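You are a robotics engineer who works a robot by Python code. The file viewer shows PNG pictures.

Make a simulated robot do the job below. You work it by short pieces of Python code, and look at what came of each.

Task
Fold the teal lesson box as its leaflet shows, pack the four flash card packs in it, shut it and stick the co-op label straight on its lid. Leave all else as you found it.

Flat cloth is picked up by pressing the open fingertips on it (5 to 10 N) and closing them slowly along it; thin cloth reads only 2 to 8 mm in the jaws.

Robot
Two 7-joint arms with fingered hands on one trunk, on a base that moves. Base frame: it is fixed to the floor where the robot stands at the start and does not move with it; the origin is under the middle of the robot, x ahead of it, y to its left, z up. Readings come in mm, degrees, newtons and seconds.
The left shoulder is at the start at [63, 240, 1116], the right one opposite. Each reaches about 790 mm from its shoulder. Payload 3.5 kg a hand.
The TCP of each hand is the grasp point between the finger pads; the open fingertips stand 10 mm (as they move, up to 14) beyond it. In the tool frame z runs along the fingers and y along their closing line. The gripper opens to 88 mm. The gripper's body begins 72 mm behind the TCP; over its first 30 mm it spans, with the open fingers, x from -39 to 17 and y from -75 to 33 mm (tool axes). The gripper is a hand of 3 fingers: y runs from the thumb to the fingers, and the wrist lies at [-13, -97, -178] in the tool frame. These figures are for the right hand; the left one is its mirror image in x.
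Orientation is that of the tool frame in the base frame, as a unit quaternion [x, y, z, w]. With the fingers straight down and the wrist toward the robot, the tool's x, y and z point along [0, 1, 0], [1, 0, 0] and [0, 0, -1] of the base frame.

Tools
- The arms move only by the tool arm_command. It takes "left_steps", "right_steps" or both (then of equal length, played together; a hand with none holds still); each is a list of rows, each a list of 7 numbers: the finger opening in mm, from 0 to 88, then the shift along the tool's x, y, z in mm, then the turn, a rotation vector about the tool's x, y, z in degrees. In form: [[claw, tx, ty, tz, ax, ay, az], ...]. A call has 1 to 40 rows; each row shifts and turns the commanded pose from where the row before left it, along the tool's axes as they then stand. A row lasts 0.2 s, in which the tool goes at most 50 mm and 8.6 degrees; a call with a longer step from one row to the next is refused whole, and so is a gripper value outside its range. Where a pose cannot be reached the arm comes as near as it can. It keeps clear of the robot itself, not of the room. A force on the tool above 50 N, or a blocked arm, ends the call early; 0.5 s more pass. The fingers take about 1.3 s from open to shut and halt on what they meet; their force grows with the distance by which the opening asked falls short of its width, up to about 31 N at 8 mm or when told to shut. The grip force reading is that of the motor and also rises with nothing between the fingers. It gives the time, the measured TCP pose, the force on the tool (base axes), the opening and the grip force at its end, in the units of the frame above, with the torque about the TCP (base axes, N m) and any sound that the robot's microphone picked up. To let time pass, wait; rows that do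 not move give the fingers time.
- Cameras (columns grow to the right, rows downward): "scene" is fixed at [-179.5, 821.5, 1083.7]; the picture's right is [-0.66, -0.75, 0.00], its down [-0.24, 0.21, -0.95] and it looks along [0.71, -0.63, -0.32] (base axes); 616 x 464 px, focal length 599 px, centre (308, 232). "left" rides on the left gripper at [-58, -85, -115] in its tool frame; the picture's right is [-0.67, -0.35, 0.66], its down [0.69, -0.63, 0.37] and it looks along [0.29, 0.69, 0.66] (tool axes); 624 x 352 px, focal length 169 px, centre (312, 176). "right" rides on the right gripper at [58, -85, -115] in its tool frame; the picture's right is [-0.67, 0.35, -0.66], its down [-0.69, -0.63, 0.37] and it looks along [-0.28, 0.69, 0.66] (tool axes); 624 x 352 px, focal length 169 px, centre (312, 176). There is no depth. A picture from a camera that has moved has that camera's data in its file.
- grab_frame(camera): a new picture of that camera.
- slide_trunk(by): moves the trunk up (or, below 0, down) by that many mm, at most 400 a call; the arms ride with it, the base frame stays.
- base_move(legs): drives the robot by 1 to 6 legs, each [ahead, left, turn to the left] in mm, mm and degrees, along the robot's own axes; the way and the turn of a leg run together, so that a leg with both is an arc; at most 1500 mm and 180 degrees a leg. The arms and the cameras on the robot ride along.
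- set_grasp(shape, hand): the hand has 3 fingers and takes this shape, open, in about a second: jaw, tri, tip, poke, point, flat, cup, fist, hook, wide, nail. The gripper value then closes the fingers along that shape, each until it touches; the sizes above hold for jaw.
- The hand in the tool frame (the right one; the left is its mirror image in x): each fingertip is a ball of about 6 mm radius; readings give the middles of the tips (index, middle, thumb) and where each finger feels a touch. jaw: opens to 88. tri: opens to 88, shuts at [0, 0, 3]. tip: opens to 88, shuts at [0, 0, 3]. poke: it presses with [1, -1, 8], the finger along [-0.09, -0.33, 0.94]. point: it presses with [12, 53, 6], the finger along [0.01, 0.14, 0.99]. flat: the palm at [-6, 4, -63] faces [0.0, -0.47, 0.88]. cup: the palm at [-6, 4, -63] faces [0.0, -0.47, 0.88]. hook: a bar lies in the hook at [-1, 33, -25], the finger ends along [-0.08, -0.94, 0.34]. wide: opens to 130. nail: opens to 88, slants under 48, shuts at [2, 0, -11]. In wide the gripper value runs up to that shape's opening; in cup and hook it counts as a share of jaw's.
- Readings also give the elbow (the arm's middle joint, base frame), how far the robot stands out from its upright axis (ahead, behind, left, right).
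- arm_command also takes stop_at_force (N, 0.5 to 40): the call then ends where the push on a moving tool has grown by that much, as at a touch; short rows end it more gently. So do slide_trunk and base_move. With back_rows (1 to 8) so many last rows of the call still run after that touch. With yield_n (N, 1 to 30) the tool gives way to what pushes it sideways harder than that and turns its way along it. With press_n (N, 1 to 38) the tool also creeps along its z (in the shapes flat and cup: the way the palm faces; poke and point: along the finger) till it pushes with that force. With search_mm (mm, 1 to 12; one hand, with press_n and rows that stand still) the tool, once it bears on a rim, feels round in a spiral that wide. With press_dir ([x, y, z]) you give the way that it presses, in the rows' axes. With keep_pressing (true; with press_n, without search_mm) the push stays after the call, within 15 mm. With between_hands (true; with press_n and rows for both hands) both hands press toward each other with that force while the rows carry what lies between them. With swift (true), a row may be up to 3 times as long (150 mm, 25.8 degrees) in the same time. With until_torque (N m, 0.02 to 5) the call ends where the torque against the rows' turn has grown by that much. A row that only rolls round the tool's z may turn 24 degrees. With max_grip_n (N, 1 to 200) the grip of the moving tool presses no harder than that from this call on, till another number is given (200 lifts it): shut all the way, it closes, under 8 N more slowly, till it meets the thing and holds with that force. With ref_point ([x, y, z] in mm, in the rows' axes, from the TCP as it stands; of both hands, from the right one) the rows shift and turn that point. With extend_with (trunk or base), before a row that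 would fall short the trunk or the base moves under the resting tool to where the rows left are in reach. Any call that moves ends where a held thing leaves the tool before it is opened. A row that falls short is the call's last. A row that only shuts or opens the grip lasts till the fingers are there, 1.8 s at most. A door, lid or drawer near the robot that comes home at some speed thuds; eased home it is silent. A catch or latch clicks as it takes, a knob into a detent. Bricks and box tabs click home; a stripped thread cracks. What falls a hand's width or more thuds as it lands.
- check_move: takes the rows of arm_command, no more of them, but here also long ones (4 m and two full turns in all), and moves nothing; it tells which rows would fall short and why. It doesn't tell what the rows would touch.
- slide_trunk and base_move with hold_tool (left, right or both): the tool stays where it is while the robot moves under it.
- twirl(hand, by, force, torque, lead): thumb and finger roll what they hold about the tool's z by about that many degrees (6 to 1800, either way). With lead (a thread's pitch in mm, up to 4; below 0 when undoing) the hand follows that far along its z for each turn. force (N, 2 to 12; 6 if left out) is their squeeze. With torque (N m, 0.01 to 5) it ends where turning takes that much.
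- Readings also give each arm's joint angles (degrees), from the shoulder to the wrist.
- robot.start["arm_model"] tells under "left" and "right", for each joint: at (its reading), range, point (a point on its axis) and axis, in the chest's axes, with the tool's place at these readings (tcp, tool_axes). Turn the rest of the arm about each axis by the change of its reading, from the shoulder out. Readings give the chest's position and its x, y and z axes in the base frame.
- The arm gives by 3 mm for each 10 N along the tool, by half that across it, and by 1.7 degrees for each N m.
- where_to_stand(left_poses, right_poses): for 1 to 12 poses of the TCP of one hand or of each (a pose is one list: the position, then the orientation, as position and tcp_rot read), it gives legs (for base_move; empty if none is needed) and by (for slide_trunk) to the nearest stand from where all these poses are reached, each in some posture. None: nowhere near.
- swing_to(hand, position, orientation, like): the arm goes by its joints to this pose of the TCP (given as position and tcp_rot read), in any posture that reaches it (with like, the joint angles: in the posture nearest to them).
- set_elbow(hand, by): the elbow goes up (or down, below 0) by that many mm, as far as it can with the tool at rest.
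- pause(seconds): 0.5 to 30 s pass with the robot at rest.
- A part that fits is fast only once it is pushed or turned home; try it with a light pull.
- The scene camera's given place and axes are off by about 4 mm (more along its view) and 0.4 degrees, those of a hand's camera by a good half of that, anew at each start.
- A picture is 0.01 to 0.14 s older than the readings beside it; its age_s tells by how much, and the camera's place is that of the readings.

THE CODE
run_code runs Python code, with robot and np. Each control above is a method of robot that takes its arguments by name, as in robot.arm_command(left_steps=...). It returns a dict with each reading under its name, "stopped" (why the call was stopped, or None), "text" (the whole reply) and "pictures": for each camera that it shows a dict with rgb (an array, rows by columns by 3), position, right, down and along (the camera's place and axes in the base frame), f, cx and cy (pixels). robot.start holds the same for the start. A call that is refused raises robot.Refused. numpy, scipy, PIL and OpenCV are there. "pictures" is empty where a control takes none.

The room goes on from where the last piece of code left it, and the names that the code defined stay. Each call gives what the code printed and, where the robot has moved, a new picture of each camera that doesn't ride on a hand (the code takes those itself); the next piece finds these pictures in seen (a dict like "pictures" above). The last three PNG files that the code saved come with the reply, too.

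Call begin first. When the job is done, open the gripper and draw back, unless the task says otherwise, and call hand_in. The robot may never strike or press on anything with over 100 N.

Request:
begin()

```text
The code runs in /workdir/runs/start0.
time_s: 0.0
left_position: [414.8, 352.5, 982.1]
left_tcp_rot: [0.707, 0.707, -0.001, 0.0]
left_force: [0.2, 0.3, -0.2]
left_moment: [0.05, 0.02, 0.0]
left_gripper_width: 87.7
left_grasp_force: 0.1
left_shape: jaw
left_fingertips: [[-5.3, 48.5, 2.0], [9.3, 50.8, 3.2], [-0.4, -49.6, 0.9]]
left_joint angles: [4.1, 87.5, 17.8, 133.3, 95.9, -87.9, 71.6]
left_elbow: [98.5, 544.4, 1109.8]
right_position: [465.9, -470.7, 947.2]
right_tcp_rot: [0.707, 0.707, -0.002, 0.0]
right_force: [0.2, -0.6, 0.6]
right_moment: [-0.04, 0.03, 0.02]
right_gripper_width: 87.5
right_grasp_force: 0.1
right_shape: jaw
right_fingertips: [[4.5, 49.2, 1.9], [-9.6, 49.8, 2.7], [-0.1, -50.3, 0.4]]
right_joint angles: [10.7, 67.4, 20.8, 109.0, 93.8, -96.0, 41.8]
right_elbow: [109.8, -522.2, 1009.7]
trunk travel left (down, up): [-200.0, 255.0]
robot x, y, heading: [-3.7, -0.5, -0.2]
stands out: [530.0, 230.0, 608.0, 588.0]
chest position: [22.7, -0.2, 1121.8]
chest axes: [[0.9849, 0.0, -0.173], [0.0, 1.0, 0.0002], [0.173, -0.0002, 0.9849]]
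at 0 s; pictures: scene
```

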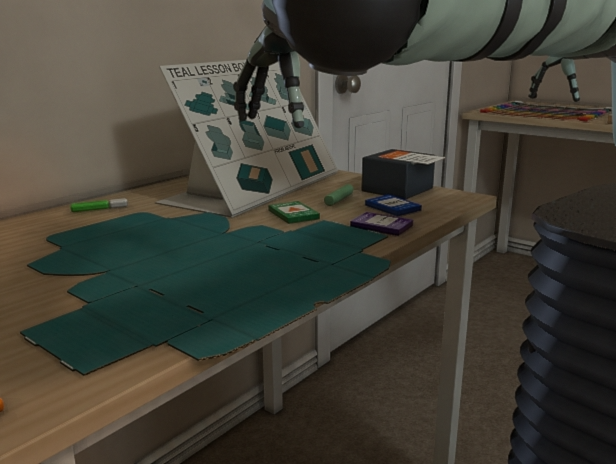

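```python
import numpy as np, json
from PIL import Image
print({k:(v if k not in('pictures','arm_model','text') else '...') for k,v in robot.start.items()})
print(robot.start['arm_model'])
P={}
for c in ['left','right','scene']:
    r=robot.grab_frame(camera=c)
    p=r['pictures'][c]; P[c]=p
    print(c,{k:v for k,v in p.items() if k!='rgb'})
    im=Image.fromarray(p['rgb']); im=im.resize((im.width*2,im.height*2),Image.LANCZOS); im.save(f'{c}.png')
```

```text
{'stopped': None, 'text': '...', 'time_s': 0.0, 'left_position': [414.8, 352.5, 982.1], 'left_tcp_rot': [0.707, 0.707, -0.001, 0.0], 'left_force': [0.2, 0.3, -0.2], 'left_moment': [0.05, 0.02, 0.0], 'left_gripper_width': 87.7, 'left_grasp_force': 0.1, 'left_shape': 'jaw', 'left_fingertips': [[-5.3, 48.5, 2.0], [9.3, 50.8, 3.2], [-0.4, -49.6, 0.9]], 'left_joint angles': [4.1, 87.5, 17.8, 133.3, 95.9, -87.9, 71.6], 'left_elbow': [98.5, 544.4, 1109.8], 'right_position': [465.9, -470.7, 947.2], 'right_tcp_rot': [0.707, 0.707, -0.002, 0.0], 'right_force': [0.2, -0.6, 0.6], 'right_moment': [-0.04, 0.03, 0.02], 'right_gripper_width': 87.5, 'right_grasp_force': 0.1, 'right_shape': 'jaw', 'right_fingertips': [[4.5, 49.2, 1.9], [-9.6, 49.8, 2.7], [-0.1, -50.3, 0.4]], 'right_joint angles': [10.7, 67.4, 20.8, 109.0, 93.8, -96.0, 41.8], 'right_elbow': [109.8, -522.2, 1009.7], 'trunk travel left (down, up)': [-200.0, 255.0], 'robot x, y, heading': [-3.7, -0.5, -0.2], 'stands out': [530.0, 230.0, 608.0, 588.0], 'chest position': [22.7, -0.2, 1121.8], 'chest axes': [[0.9849, 0.0, -0.173], [0.0, 1.0, 0.0002], [0.173, -0.0002, 0.9849]], 'pictures': '...', 'arm_model': '...'}
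{'left': {'at': [4.14, 87.53, 17.76, 133.27, 95.89, -87.88, 71.62], 'range': [[-66.0, 170.0], [-23.0, 147.0], [-147.0, 147.0], [2.0, 144.0], [-164.0, 164.0], [-164.0, 164.0], [-172.0, 172.0]], 'point': [[37.4, 173.2, 0.9], [38.9, 240.6, 0.9], [41.1, 330.8, -2.9], [73.0, 541.1, -1.1], [152.2, 498.9, 32.7], [280.4, 364.9, 91.0], [320.6, 364.9, 53.5]], 'axis': [[0.0006, -0.9554, -0.2954], [0.9972, -0.0214, 0.0711], [-0.0244, -0.9988, 0.0424], [0.371, -0.0484, -0.9274], [-0.6592, 0.6896, -0.2997], [-0.9261, -0.2732, -0.2604], [-0.7317, -0.0002, 0.6816]], 'slides': [False, False, False, False, False, False, False], 'tcp': [406.7, 352.2, -67.2], 'tool_axes': [[-0.0001, 1.0, 0.0001], [0.9847, 0.0001, 0.1742], [0.1742, 0.0001, -0.9847]]}, 'right': {'at': [10.71, 67.4, 20.78, 109.0, 93.77, -96.02, 41.84], 'range': [[-66.0, 170.0], [-23.0, 147.0], [-147.0, 147.0], [2.0, 144.0], [-164.0, 164.0], [-164.0, 164.0], [-172.0, 172.0]], 'point': [[37.4, -172.8, 0.9], [41.1, -240.1, 1.3], [51.9, -323.2, -32.5], [102.2, -519.6, -96.9], [185.0, -525.6, -49.0], [336.8, -483.3, 64.9], [377.0, -483.3, 27.3]], 'axis': [[-0.0007, -0.9553, 0.2957], [-0.9822, -0.0549, -0.1796], [0.1196, -0.92, -0.3732], [-0.4837, -0.3823, 0.7873], [0.7808, 0.218, 0.5855], [0.7598, -0.6451, 0.0813], [0.7312, -0.0001, -0.6821]], 'slides': [False, False, False, False, False, False, False], 'tcp': [463.1, -470.6, -93.5], 'tool_axes': [[0.0, 1.0, -0.0001], [0.9848, 0.0, 0.1735], [0.1735, -0.0001, -0.9848]]}}
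left {'position': array([ 330. ,  293.5, 1098.7]), 'right': array([-0.3487, -0.6697, -0.6557]), 'down': array([-0.6308,  0.6851, -0.3644]), 'along': array([ 0.6932,  0.2865, -0.6613]), 'f': 168.7, 'cx': 312.0, 'cy': 176.0, 'age_s': 0.027}
right {'position': array([ 380.7, -412.3, 1061.2]), 'right': array([ 0.3502, -0.6698,  0.6548]), 'down': array([-0.6294, -0.686 , -0.365 ]), 'along': array([ 0.6937, -0.2843, -0.6618]), 'f': 168.7, 'cx': 312.0, 'cy': 176.0, 'age_s': 0.043}
scene {'position': array([-179.5,  821.5, 1083.7]), 'right': array([-0.6632, -0.7485,  0.    ]), 'down': array([-0.2372,  0.2102, -0.9485]), 'along': array([ 0.7099, -0.629 , -0.3169]), 'f': 598.7, 'cx': 308.0, 'cy': 232.0, 'age_s': 0.073}
at 0 s; pictures: left.png, right.png, scene.png
```

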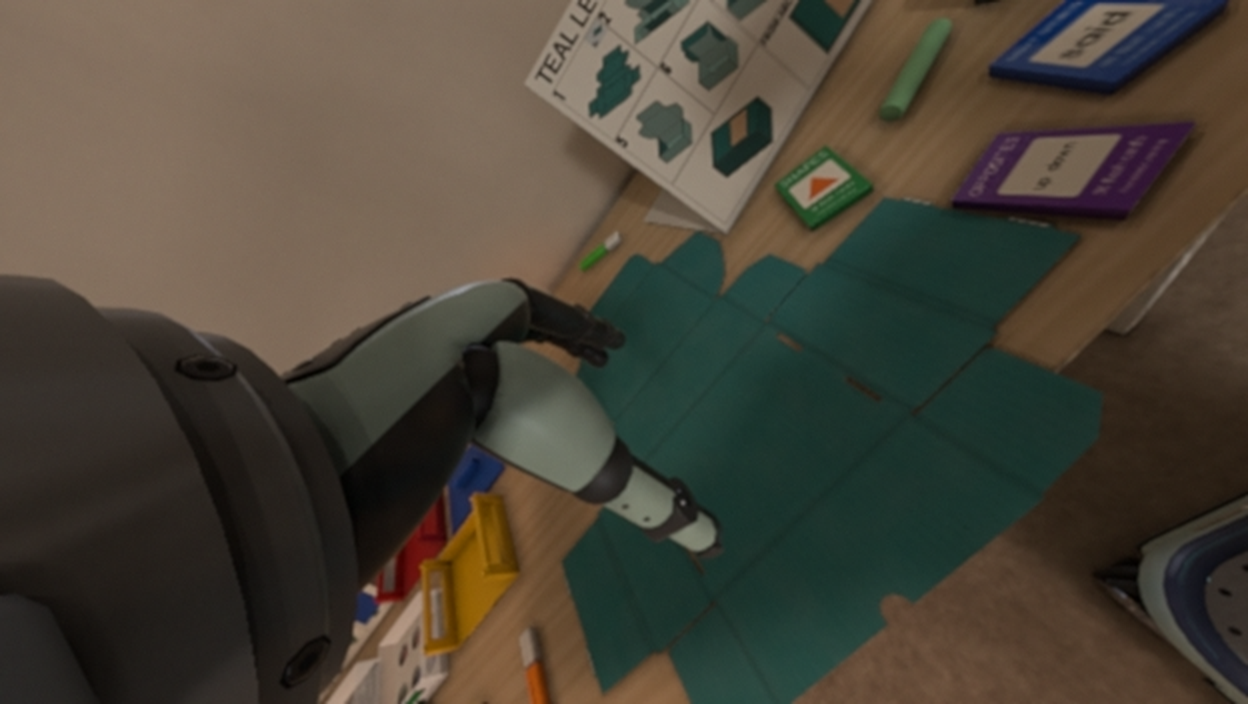

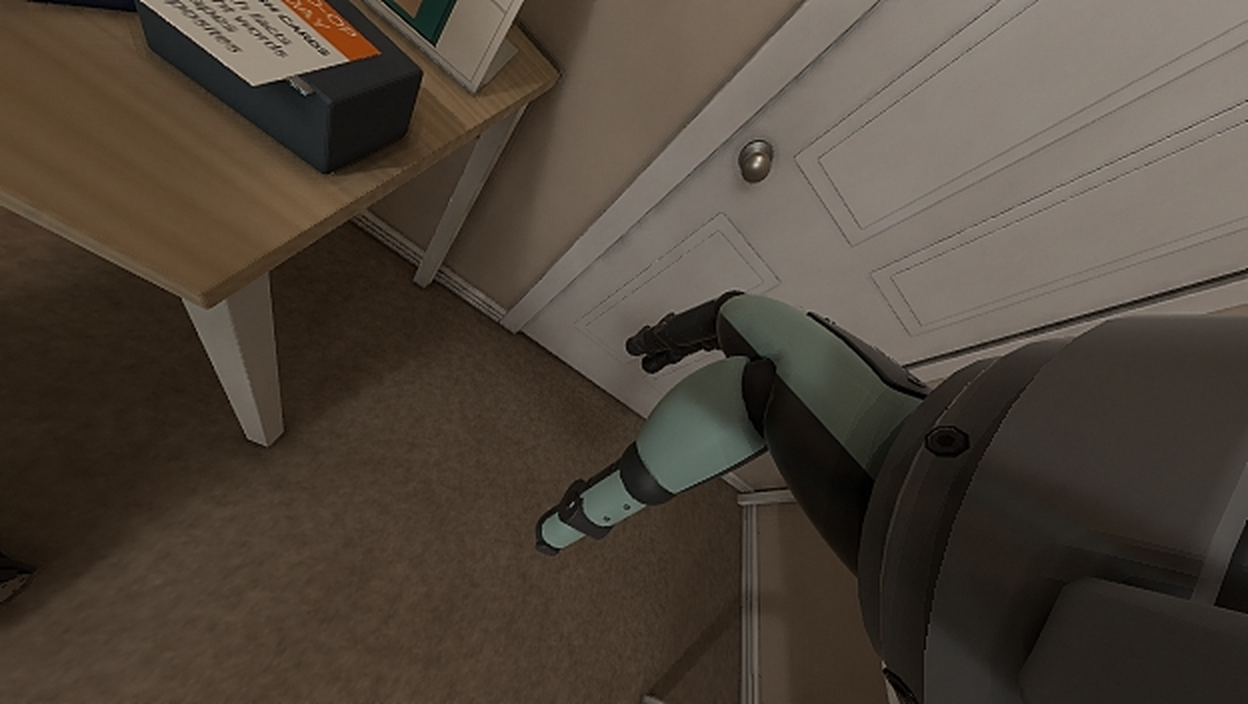

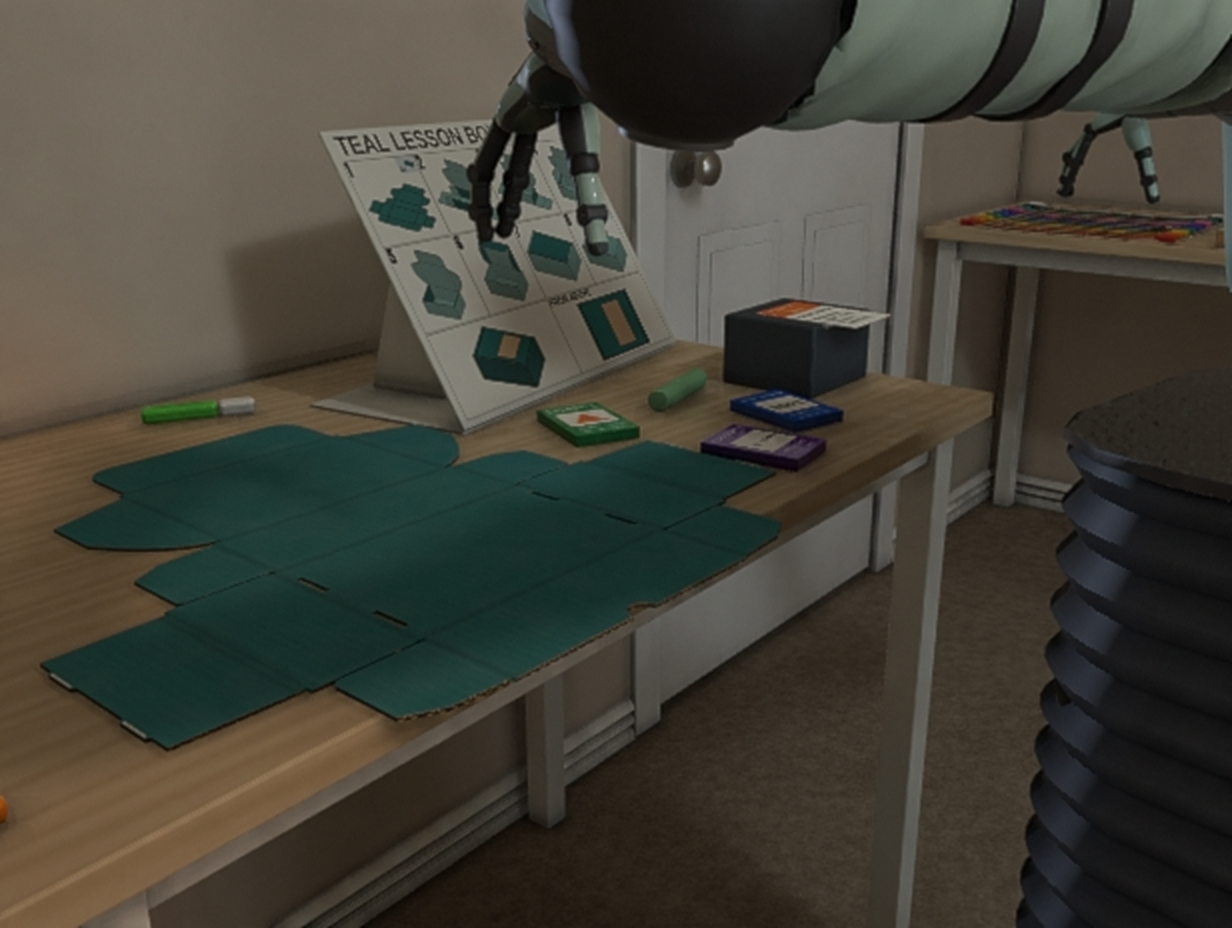

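```python
open('/workdir/lib.py','w').write(r'''
import numpy as np, cv2
from PIL import Image, ImageDraw
from scipy.spatial.transform import Rotation as Rot, Slerp
np.set_printoptions(precision=1,suppress=True,linewidth=160)
def A(*a): return np.array(a,float) if len(a)>1 else np.array(a[0],float)
def unit(v): v=np.array(v,float); return v/np.linalg.norm(v)
def ray(p,u,v):
    d=np.array(p['along'])+np.array(p['right'])*(u-p['cx'])/p['f']+np.array(p['down'])*(v-p['cy'])/p['f']
    return np.array(p['position'],float),d/np.linalg.norm(d)
def onz(p,u,v,z):
    o,d=ray(p,u,v); return o+d*(z-o[2])/d[2]
def onplane(p,u,v,p0,n):
    o,d=ray(p,u,v); return o+d*np.dot(np.array(p0)-o,n)/np.dot(d,n)
def proj(p,X):
    X=np.array(X,float)-np.array(p['position']); z=X@np.array(p['along'])
    return np.stack([p['cx']+p['f']*(X@np.array(p['right']))/z,p['cy']+p['f']*(X@np.array(p['down']))/z],-1)
def tri(obs):
    M=np.zeros((3,3));b=np.zeros(3);R=[]
    for p,u,v in obs:
        o,d=ray(p,u,v);Q=np.eye(3)-np.outer(d,d);M+=Q;b+=Q@o;R.append((o,Q))
    X=np.linalg.solve(M,b)
    return X,[round(float(np.linalg.norm(Q@(X-o))),1) for o,Q in R]
def save(p,name,s=2,crop=None,gain=1.0):
    a=p['rgb'] if isinstance(p,dict) else p
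    if gain!=1: a=(255*np.clip((a/255.)*gain,0,1)**0.85).astype(np.uint8)
    im=Image.fromarray(a)
    if crop: im=im.crop(crop)
    im=im.resize((int(im.width*s),int(im.height*s)),Image.LANCZOS); im.save(name); return im
def rect(p,o,ex,ey,w,h,s=2.0):
    # image of plane: pixel (i,j) -> o+ex*i/s+ey*j/s
    i,j=np.meshgrid(np.arange(int(w*s)),np.arange(int(h*s)))
    X=np.array(o,float)+i[...,None]/s*np.array(ex,float)+j[...,None]/s*np.array(ey,float)
    uv=proj(p,X).astype(np.float32)
    z=(X-np.array(p['position']))@np.array(p['along'])
    uv[z<1]=-100
    return cv2.remap(p['rgb'],uv[...,0]-0.5,uv[...,1]-0.5,cv2.INTER_CUBIC)
def top(p,z,x0,x1,y0,y1,name=None,s=2.0,grid=50,gain=1.4):
    # up = +x, left = +y
    a=rect(p,[x1,y1,z],[0,-1,0],[-1,0,0],y1-y0,x1-x0,s)
    a=(255*np.clip(a/255.*gain,0,1)**0.85).astype(np.uint8)
    im=Image.fromarray(a);d=ImageDraw.Draw(im)
    if grid:
        for x in range(int(np.ceil(x0/grid))*grid,int(x1)+1,grid):
            d.text((2,(x1-x)*s-5),str(x),fill=(255,255,0))
            for y in range(int(np.ceil(y0/grid))*grid,int(y1)+1,grid):
                u,v=(y1-y)*s,(x1-x)*s
                d.line([u-3,v,u+3,v],fill=(255,255,0));d.line([u,v-3,u,v+3],fill=(255,255,0))
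        for y in range(int(np.ceil(y0/grid))*grid,int(y1)+1,grid):
            d.text(((y1-y)*s-8,2),str(y),fill=(255,255,0))
    if name: im.save(name)
    return im
def frame(z,y):
    z=unit(z);y=np.array(y,float);y=unit(y-z*(y@z));x=np.cross(y,z)
    return Rot.from_matrix(np.stack([x,y,z],1))
def rv(ax,deg): return Rot.from_rotvec(unit(ax)*np.radians(deg))
DOWN=frame([0,0,-1],[1,0,0])
''')
exec(open('/workdir/lib.py').read())
L,S,Rr=P['left'],P['scene'],P['right']
pairs={'leaf BL':((726,231),(464,431)),'leaf TL':((526,83),(320,131)),'slot r1':((789,342),(545,495)),'slot r2':((863,388),(621,518)),'notch':((893,600),(638,605)),
'corner rf':((1080,237),(775,473)),'corner rb':((884,198),(645,441)),'corner lf':((604,692),(168,748)),'corner lb':((564,560),(41,665)),'green':((822,186),(590,417))}
for k,(a,b) in pairs.items():
    print(k,*tri([(L,a[0]/2,a[1]/2),(S,b[0]/2,b[1]/2)]))
print('table corner',tri([(Rr,206/2,295/2),(S,992/2,393/2)]))
```

```text
leaf BL [711.7 218.9 758.7] [1.7, 1.7]
leaf TL [ 857.9  267.  1025.2] [0.1, 0.1]
slot r1 [520.2 273.6 760.8] [2.2, 2.2]
slot r2 [441.9 262.2 761.3] [2.8, 2.8]
notch [321.  355.3 761.6] [3.2, 3.2]
corner rf [435.9  94.6 761.5] [3.7, 3.7]
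corner rb [575.2 112.1 759.1] [4.2, 4.2]
corner lf [357.4 642.6 760.1] [1.1, 1.1]
corner lb [493.1 661.3 758.5] [1.3, 1.3]
green [634.9 127.8 771.4] [3.4, 3.4]
table corner (array([ 460.7, -269.6,  758.7]), [1.7, 1.7])
at 0 s; pictures: none, as the robot has not moved
```

```python
top(L,760,250,950,-200,900,'tl.png',s=1.2)
top(S,760,250,950,-300,900,'ts.png',s=1.2)
save(S,'leaf.png',s=5,crop=(150,50,350,225),gain=1.5)
```

```text
at 0 s; pictures: tl.png, ts.png, leaf.png
```

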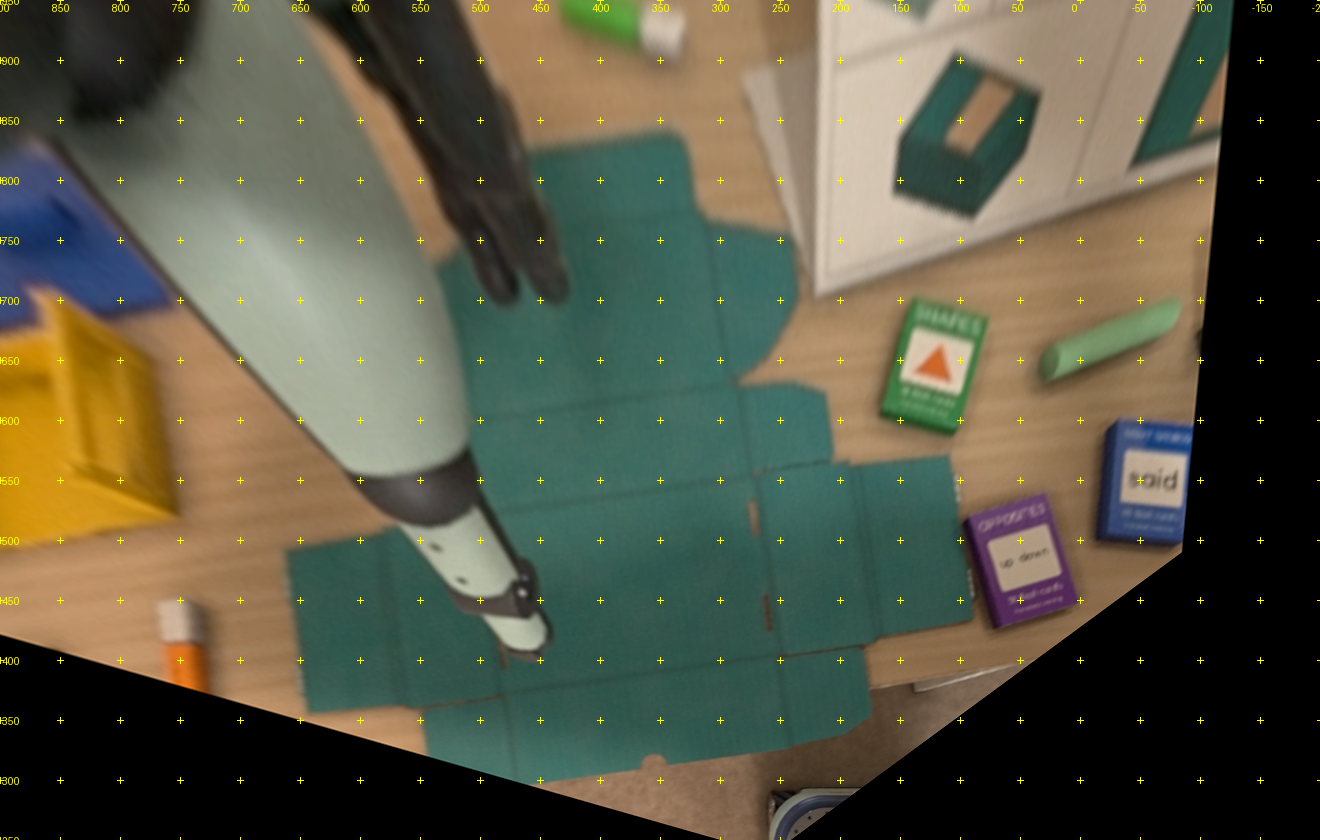

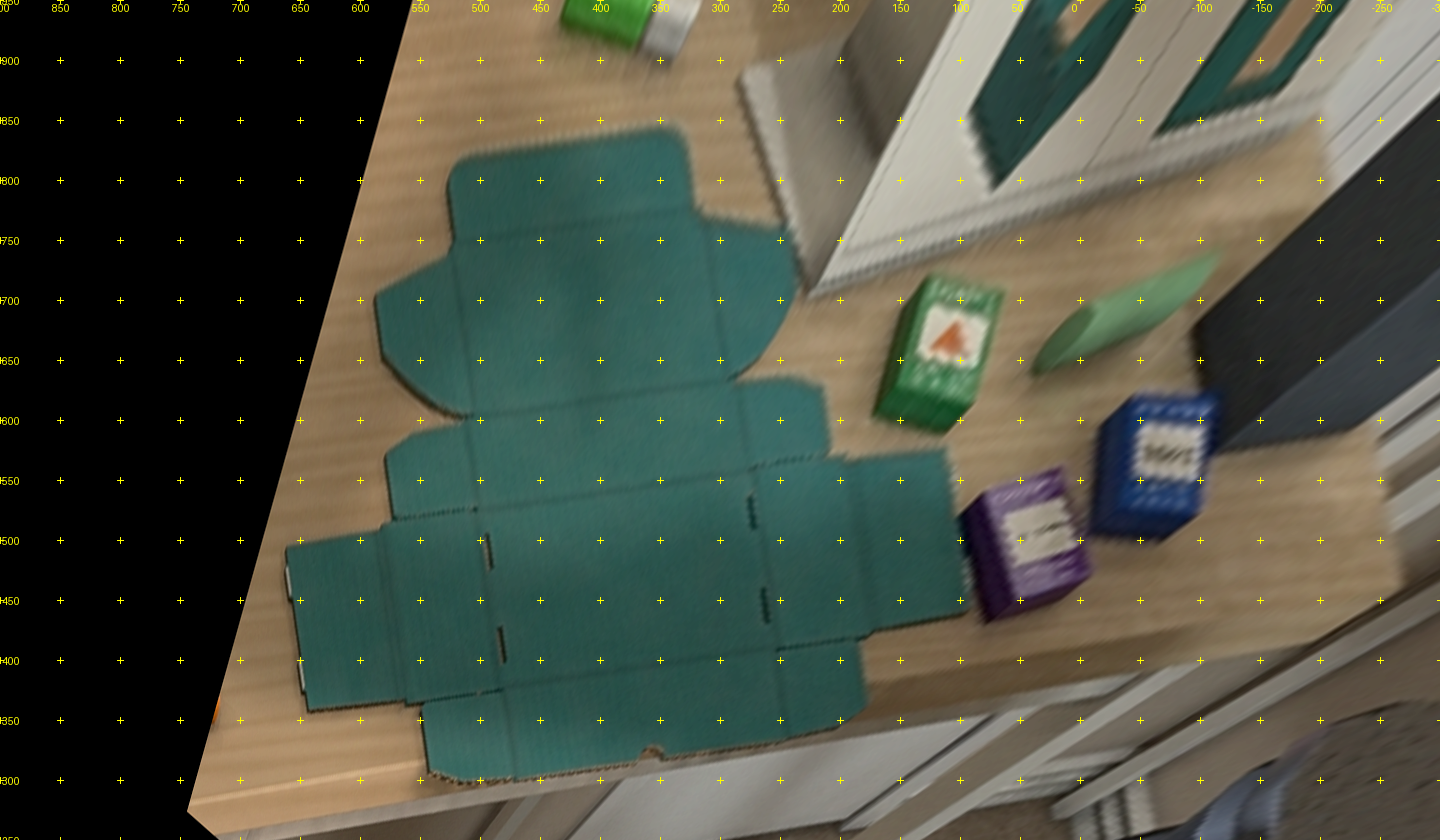

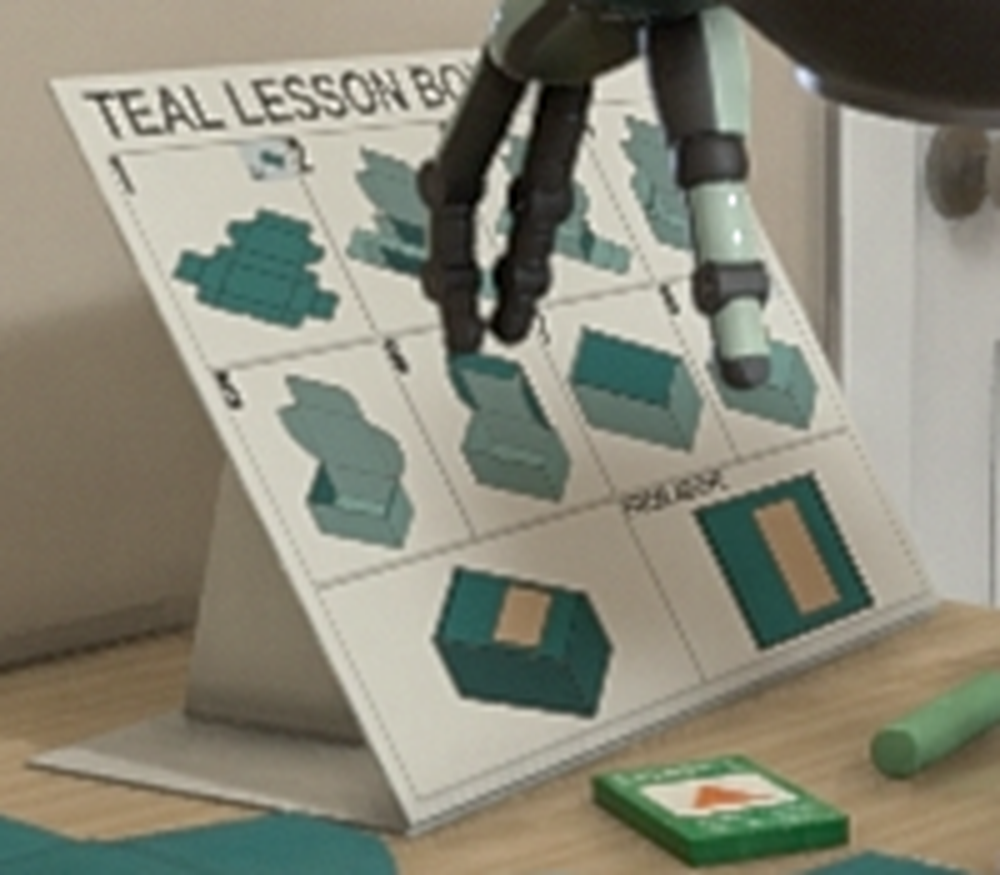

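```python
open('/workdir/lib2.py','w').write(r'''
ST={'r':robot.start}
GR={'left':88.,'right':88.}
LOG=[]
def upd(r):
    if 'left_position' in r or 'right_position' in r:
        ST['r']={**ST['r'],**r}
    return r
def pos(h): return np.array(ST['r'][h+'_position'],float)
def rot(h): return Rot.from_quat(ST['r'][h+'_tcp_rot'])
def frc(h): return np.array(ST['r'][h+'_force'],float)
def tips(h): return pos(h)+rot(h).apply(np.array(ST['r'][h+'_fingertips'],float))
def brief(r=None,hs=('left','right')):
    r=r or ST['r']
    if r.get('stopped'): print('STOPPED:',r['stopped'])
    for k in r:
        if any(w in k for w in ('sound','touch','short','note','heard','mic')) and r[k]: print('  ',k,':',r[k])
    for h in hs:
        print(h[0].upper(),'p',pos(h),'z',np.round(rot(h).apply([0,0,1]),2).tolist(),'y',np.round(rot(h).apply([0,1,0]),2).tolist(),'F',frc(h),'w',ST['r'][h+'_gripper_width'],'g',ST['r'][h+'_grasp_force'])
def snap(c):
    r=robot.grab_frame(camera=c); upd(r); return r['pictures'][c]
def rows_from(p0,R0,poses):
    rows=[]
    for p,R,g in poses:
        d=R0.inv().apply(np.array(p,float)-p0); a=np.degrees((R0.inv()*R).as_rotvec())
        rows.append([float(g)]+[float(x) for x in d]+[float(x) for x in a]); p0,R0=np.array(p,float),R
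    return rows
def nseg(p0,R0,p1,R1,step,astep):
    return int(max(1,np.ceil(np.linalg.norm(p1-p0)/step),np.ceil(np.degrees((R0.inv()*R1).magnitude())/astep)))
def interp(p0,R0,p1,R1,n,g):
    v=(R0.inv()*R1).as_rotvec()
    return [(p0+(p1-p0)*(i/n),R0*Rot.from_rotvec(v*i/n),g) for i in range(1,n+1)]
def plan(wp,step=30,astep=7):
    # wp: {hand:[(p,R,g),...]} equal lengths; None keeps
    cur={h:(pos(h),rot(h),GR[h]) for h in wp}; out={h:[] for h in wp}
    for i in range(len(next(iter(wp.values())))):
        tg={}
        for h in wp:
            w=list(wp[h][i])+[None]*3
            tg[h]=(cur[h][0] if w[0] is None else np.array(w[0],float),cur[h][1] if w[1] is None else w[1],cur[h][2] if w[2] is None else w[2])
        n=max(nseg(cur[h][0],cur[h][1],tg[h][0],tg[h][1],step,astep) for h in wp)
        for h in wp: out[h]+=interp(cur[h][0],cur[h][1],tg[h][0],tg[h][1],n,tg[h][2]); cur[h]=tg[h]
    return out
def mv(wp,step=30,astep=7,hold=0,quiet=False,**kw):
    out=plan(wp,step,astep)
    rows={h:rows_from(pos(h),rot(h),out[h]) for h in wp}
    for h in wp: rows[h]+=[[rows[h][-1][0],0,0,0,0,0,0]]*hold
    n=len(next(iter(rows.values())))
    for i in range(0,n,40):
        r=robot.arm_command(**{h+'_steps':rows[h][i:i+40] for h in wp},**kw); upd(r); LOG.append(r['text'])
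        for h in wp: GR[h]=rows[h][min(i+39,n-1)][0]
        if r['stopped']: break
    if not quiet or r['stopped']:
        brief(r,tuple(wp))
        for h in wp:
            e=pos(h)-out[h][-1][0]; ea=np.degrees((rot(h).inv()*out[h][-1][1]).magnitude())
            if np.linalg.norm(e)>2.5 or ea>1.5: print('   off',h,e,round(ea,1))
    return r
def go(h,p=None,R=None,g=None,**kw): return mv({h:[(p,R,g)]},**kw)
def by(h,d,**kw): return go(h,pos(h)+np.array(d,float),**kw)
def chk(wp,step=300,astep=60):
    out=plan(wp,step,astep)
    r=robot.check_move(**{h+'_steps':rows_from(pos(h),rot(h),out[h]) for h in wp}); print(r['text']); return r
def shape(h,s):
    r=robot.set_grasp(shape=s,hand=h); upd(r); GR[h]=min(float(r[h+'_gripper_width']),130 if s=='wide' else 88); return r
def joints(h): print(h,ST['r'][h+'_joint angles'],'elbow',ST['r'][h+'_elbow'])
''')
exec(open('/workdir/lib2.py').read())
R1=rv([0,0,1],35)*rv([0,1,0],-20)*DOWN
chk({'right':[([480,-300,1030],DOWN),([600,-80,1000],R1)]})
```

```text
every row is in reach
right fingertips at the last pose, as now bent (base frame): [[634.0, -49.0, 1018.0], [643.0, -60.0, 1017.0], [561.0, -107.0, 985.0]]
at 0 s; pictures: scene
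```

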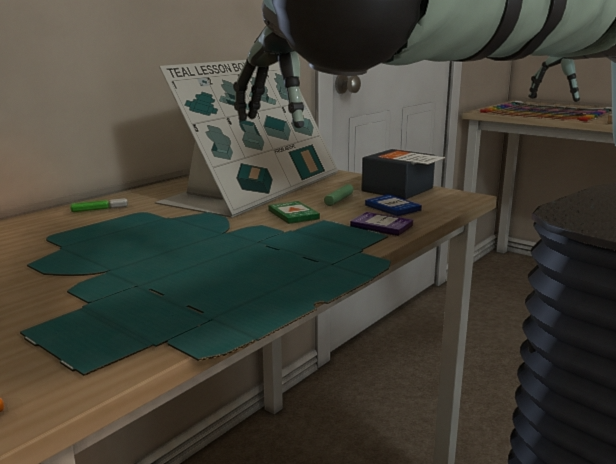

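```python
r=mv({'right':[([480,-300,1030],DOWN),([600,-80,1000],R1)]},step=40)
print(r['text'])
p1=snap('right'); save(p1,'a.png',gain=1.3)
top(p1,760,300,1000,-350,600,'b.png',s=1.3)
```

```text
R p [ 599.7  -80.6 1004.4] z [0.28, 0.19, -0.94] y [0.77, 0.54, 0.34] F [-0.2 -0.7 -0.6] w 87.8 g 0.1
   off right [-0.3 -0.6  4.4] 0.2
time_s: 3.6
left_position: [415.8, 353.6, 983.5]
left_tcp_rot: [0.707, 0.707, -0.001, 0.0]
left_force: [0.4, -0.5, -0.1]
left_moment: [-0.02, 0.01, 0.01]
left_gripper_width: 87.7
left_grasp_force: 0.1
left_shape: jaw
left_fingertips: [[-5.3, 48.5, 2.0], [9.3, 50.8, 3.2], [-0.4, -49.6, 0.9]]
left_joint angles: [4.0, 87.6, 18.1, 133.3, 96.1, -88.0, 71.6]
left_elbow: [94.1, 538.9, 1105.3]
right_position: [599.7, -80.6, 1004.4]
right_tcp_rot: [0.455, 0.874, 0.153, 0.082]
right_force: [-0.2, -0.7, -0.6]
right_moment: [-0.01, 0.04, 0.02]
right_gripper_width: 87.8
right_grasp_force: 0.1
right_shape: jaw
right_fingertips: [[4.5, 49.2, 1.9], [-9.6, 49.8, 2.7], [-0.1, -50.3, 0.4]]
right_joint angles: [59.1, 37.8, -24.0, 105.0, 70.3, -83.2, 41.6]
right_elbow: [319.4, -364.6, 989.9]
right joints allow a turn about the tool's z of: [110.0, -260.0]
trunk travel left (down, up): [-200.0, 255.0]
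robot x, y, heading: [-3.7, -0.5, -0.2]
stands out: [655.0, 230.0, 609.0, 439.0]
chest position: [25.2, 1.0, 1121.7]
chest axes: [[0.9847, -0.0001, -0.1741], [-0.0001, 1.0, -0.0008], [0.1741, 0.0008, 0.9847]]
at 4 s; pictures: scene, a.png, b.png
```

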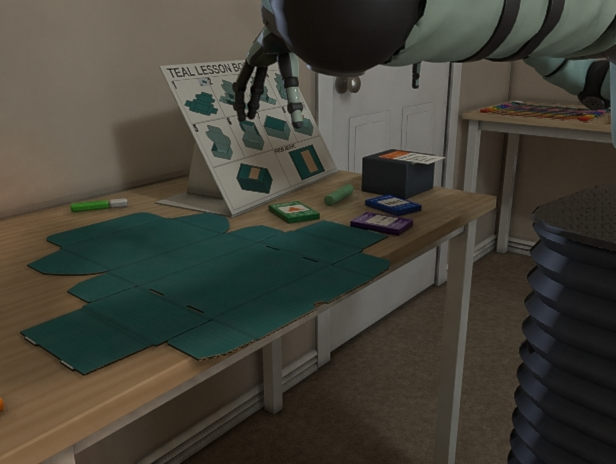

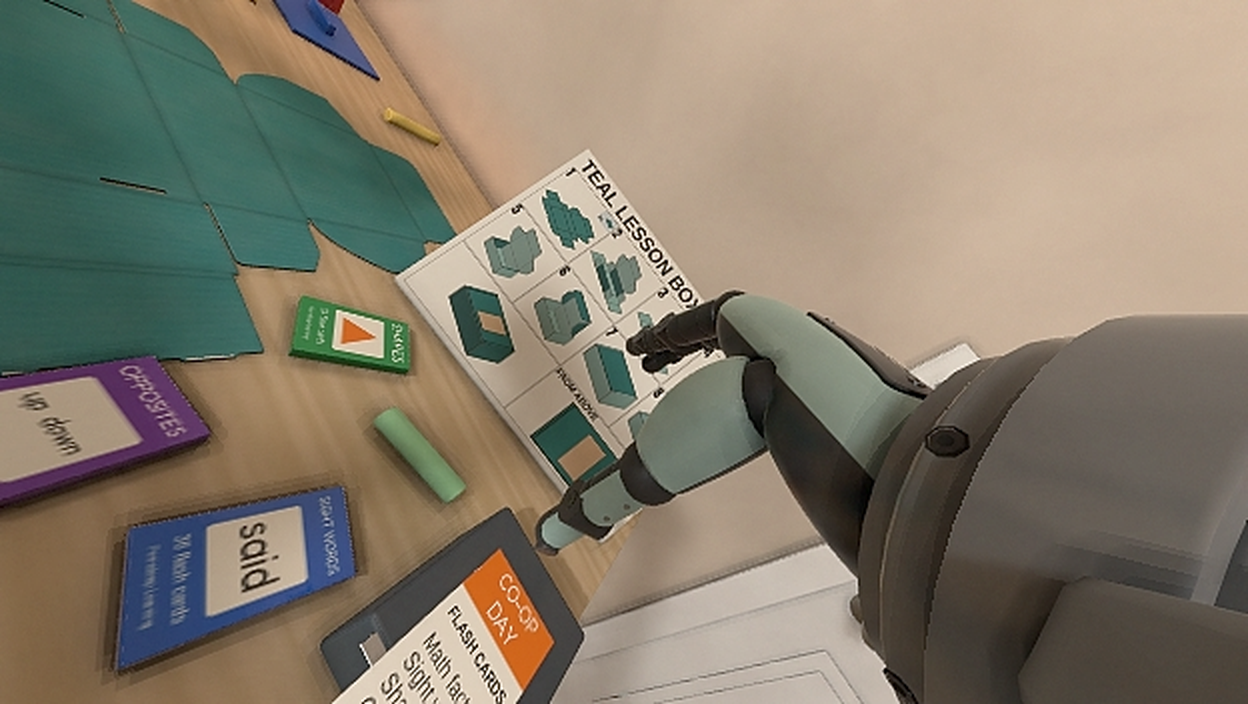

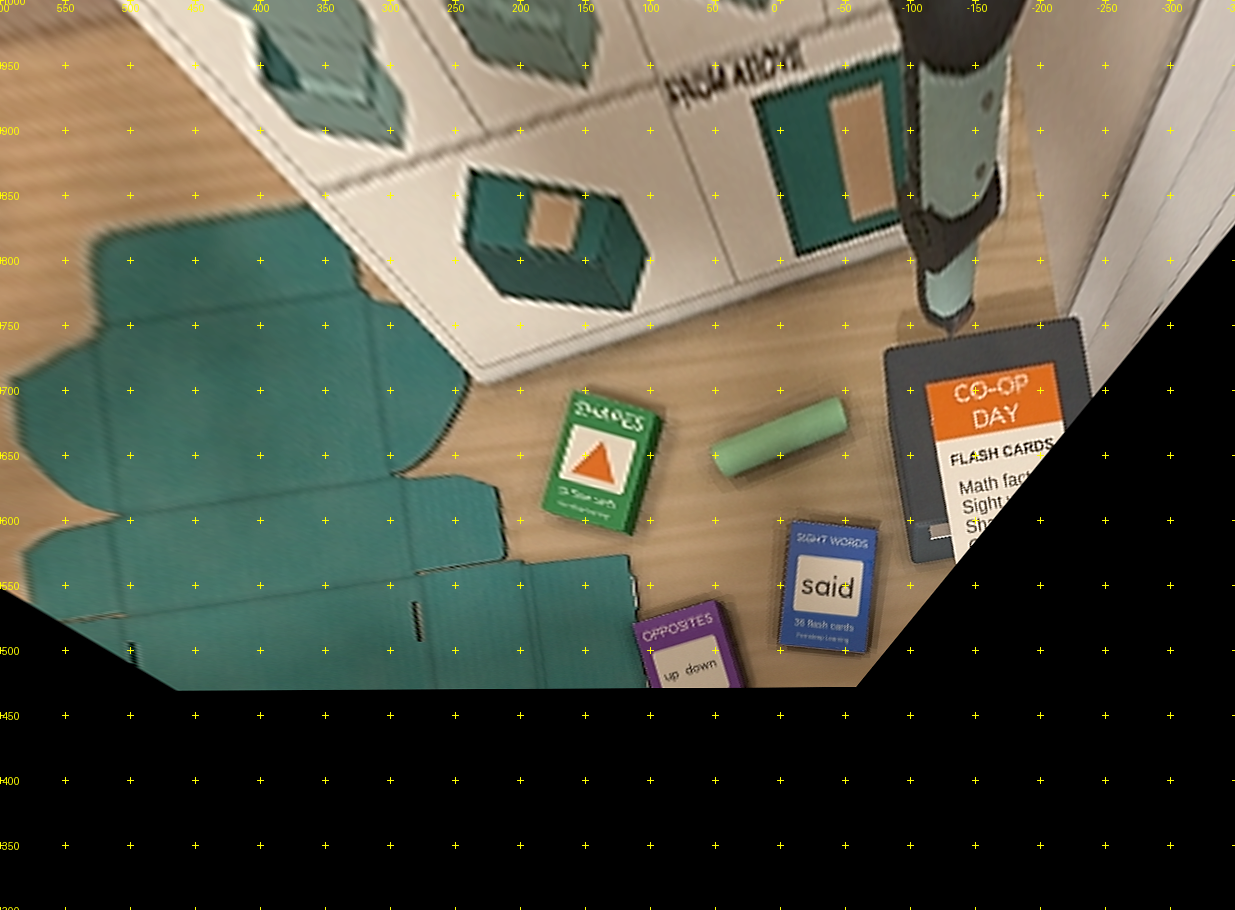

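```python
R2=rv([0,0,1],-5)*rv([0,1,0],-25)*DOWN
chk({'right':[([740,-90,1000],R2)]})
r=go('right',[740,-90,1000],R2)
p2=snap('right'); save(p2,'a.png',gain=1.3)
BL=A(711,219,759); eu=unit([147,48,266]); ea=unit([0.31,-0.95,0])
a=rect(p2,BL+eu*320-ea*15,ea,-eu,470,335,s=3); save(a,'b.png',s=1,gain=1.3)
```

```text
every row is in reach
right fingertips at the last pose, as now bent (base frame): [[785.0, -89.0, 1018.0], [785.0, -103.0, 1017.0], [695.0, -86.0, 977.0]]
R p [738.7 -89.4 997.7] z [0.42, -0.04, -0.91] y [0.9, -0.08, 0.42] F [-0.4 -0.2  0.8] w 87.8 g 0.0
   off right [-1.3  0.6 -2.3] 0.2
at 5 s; pictures: scene, a.png, b.png
```

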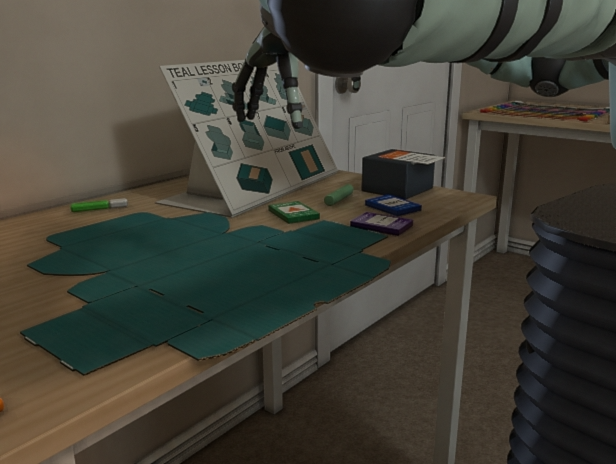

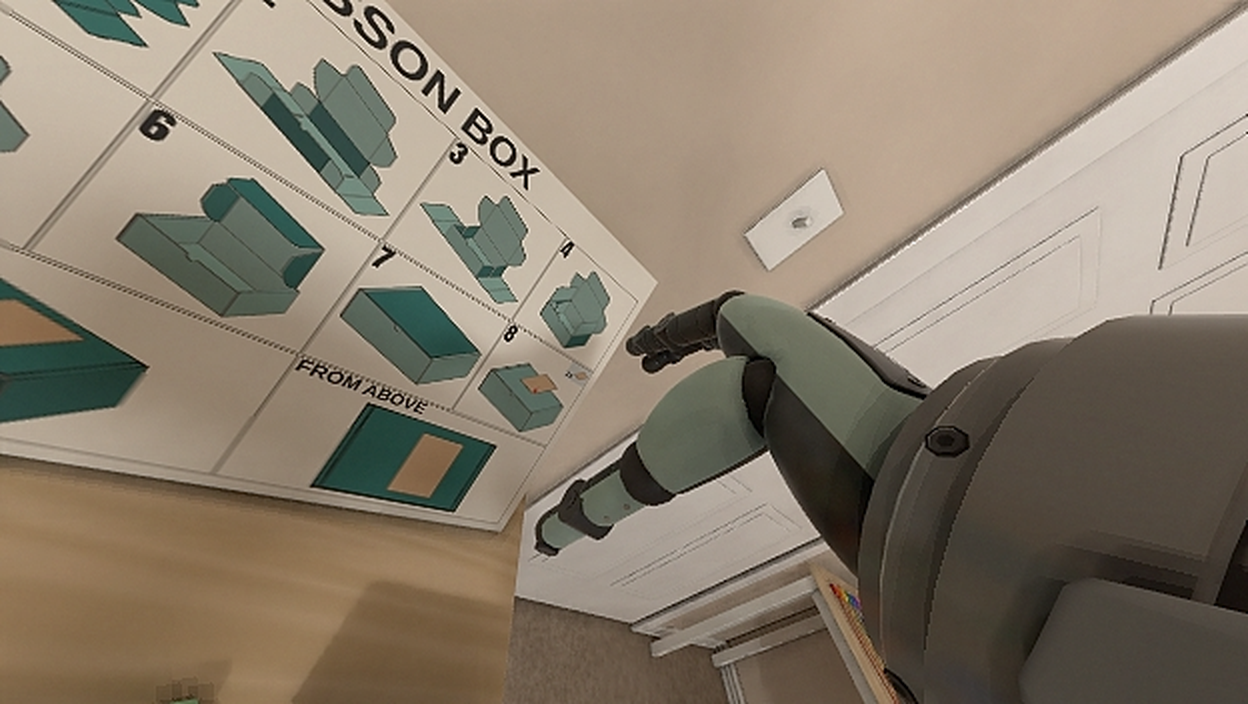

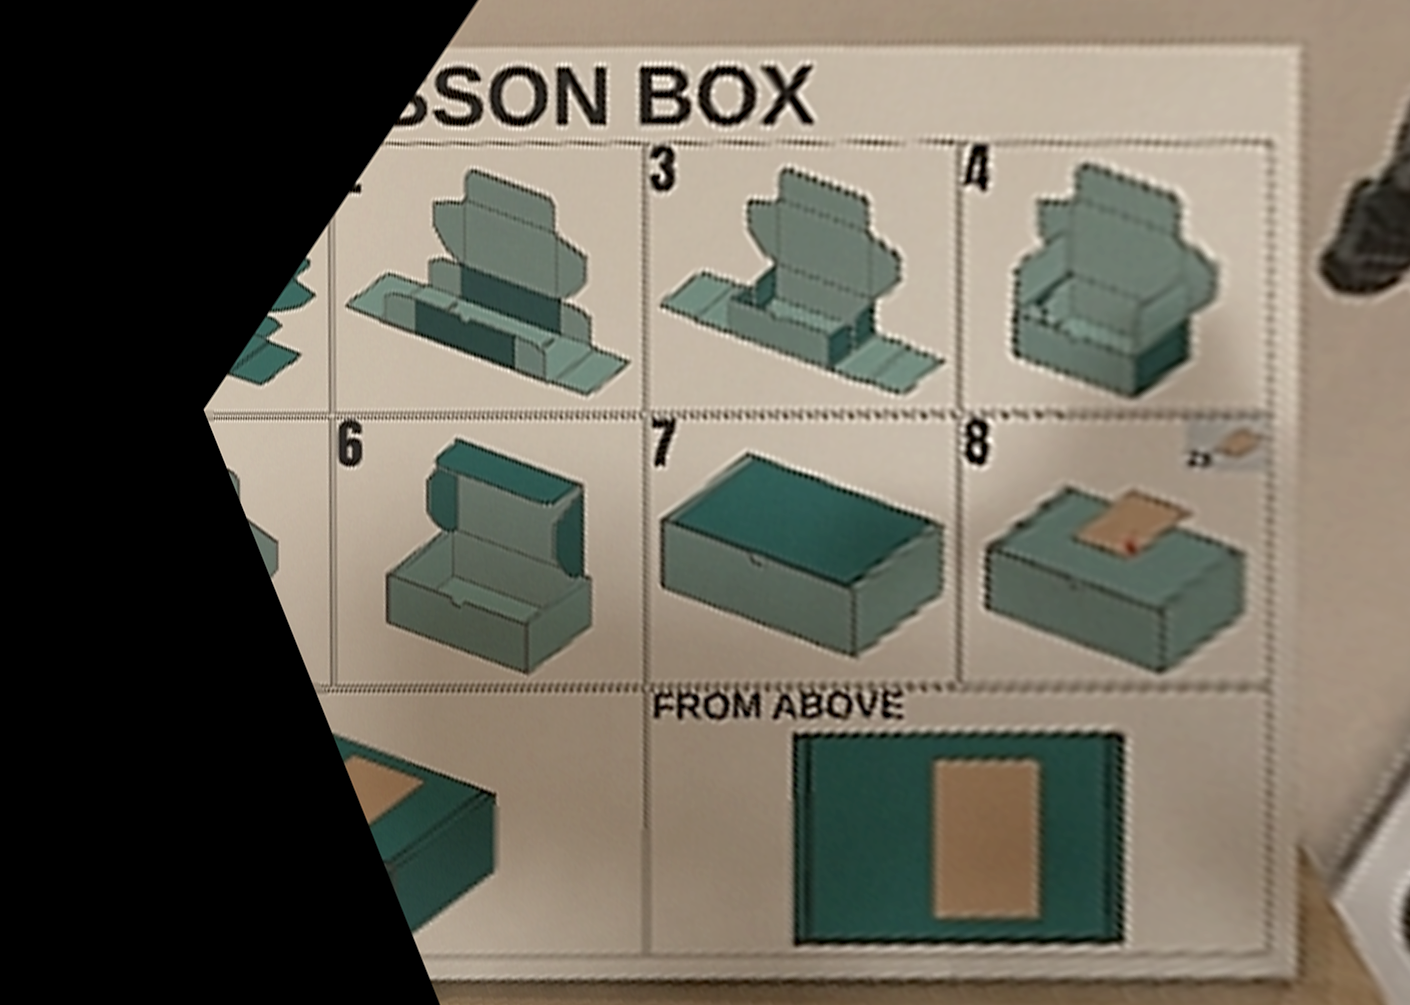

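```python
r=go('right',[745,-190,1000],rv([0,0,1],-5)*rv([0,1,0],-25)*DOWN)
p3=snap('right')
a=rect(p3,BL+eu*290+ea*200,ea,-eu,250,300,s=4); save(a,'a.png',s=1,gain=1.3)
r=mv({'right':[([700,-60,1020],None),([690,40,1020],rv([0,0,1],8)*rv([0,1,0],-25)*DOWN)]})
p4=snap('right')
a=rect(p4,BL+eu*320-ea*15,ea,-eu,470,335,s=3); save(a,'b.png',s=1,gain=1.3)
```

```text
R p [ 746.9 -190.7 1001.1] z [0.42, -0.03, -0.91] y [0.9, -0.08, 0.43] F [-0.3  0.3 -0.1] w 87.8 g 0.0
R p [ 688.9   42.5 1018.2] z [0.42, 0.06, -0.9] y [0.9, 0.12, 0.43] F [-0.6  0.2  0.6] w 87.8 g 0.1
   off right [-1.1  2.5 -1.8] 0.4
at 9 s; pictures: scene, a.png, b.png
```

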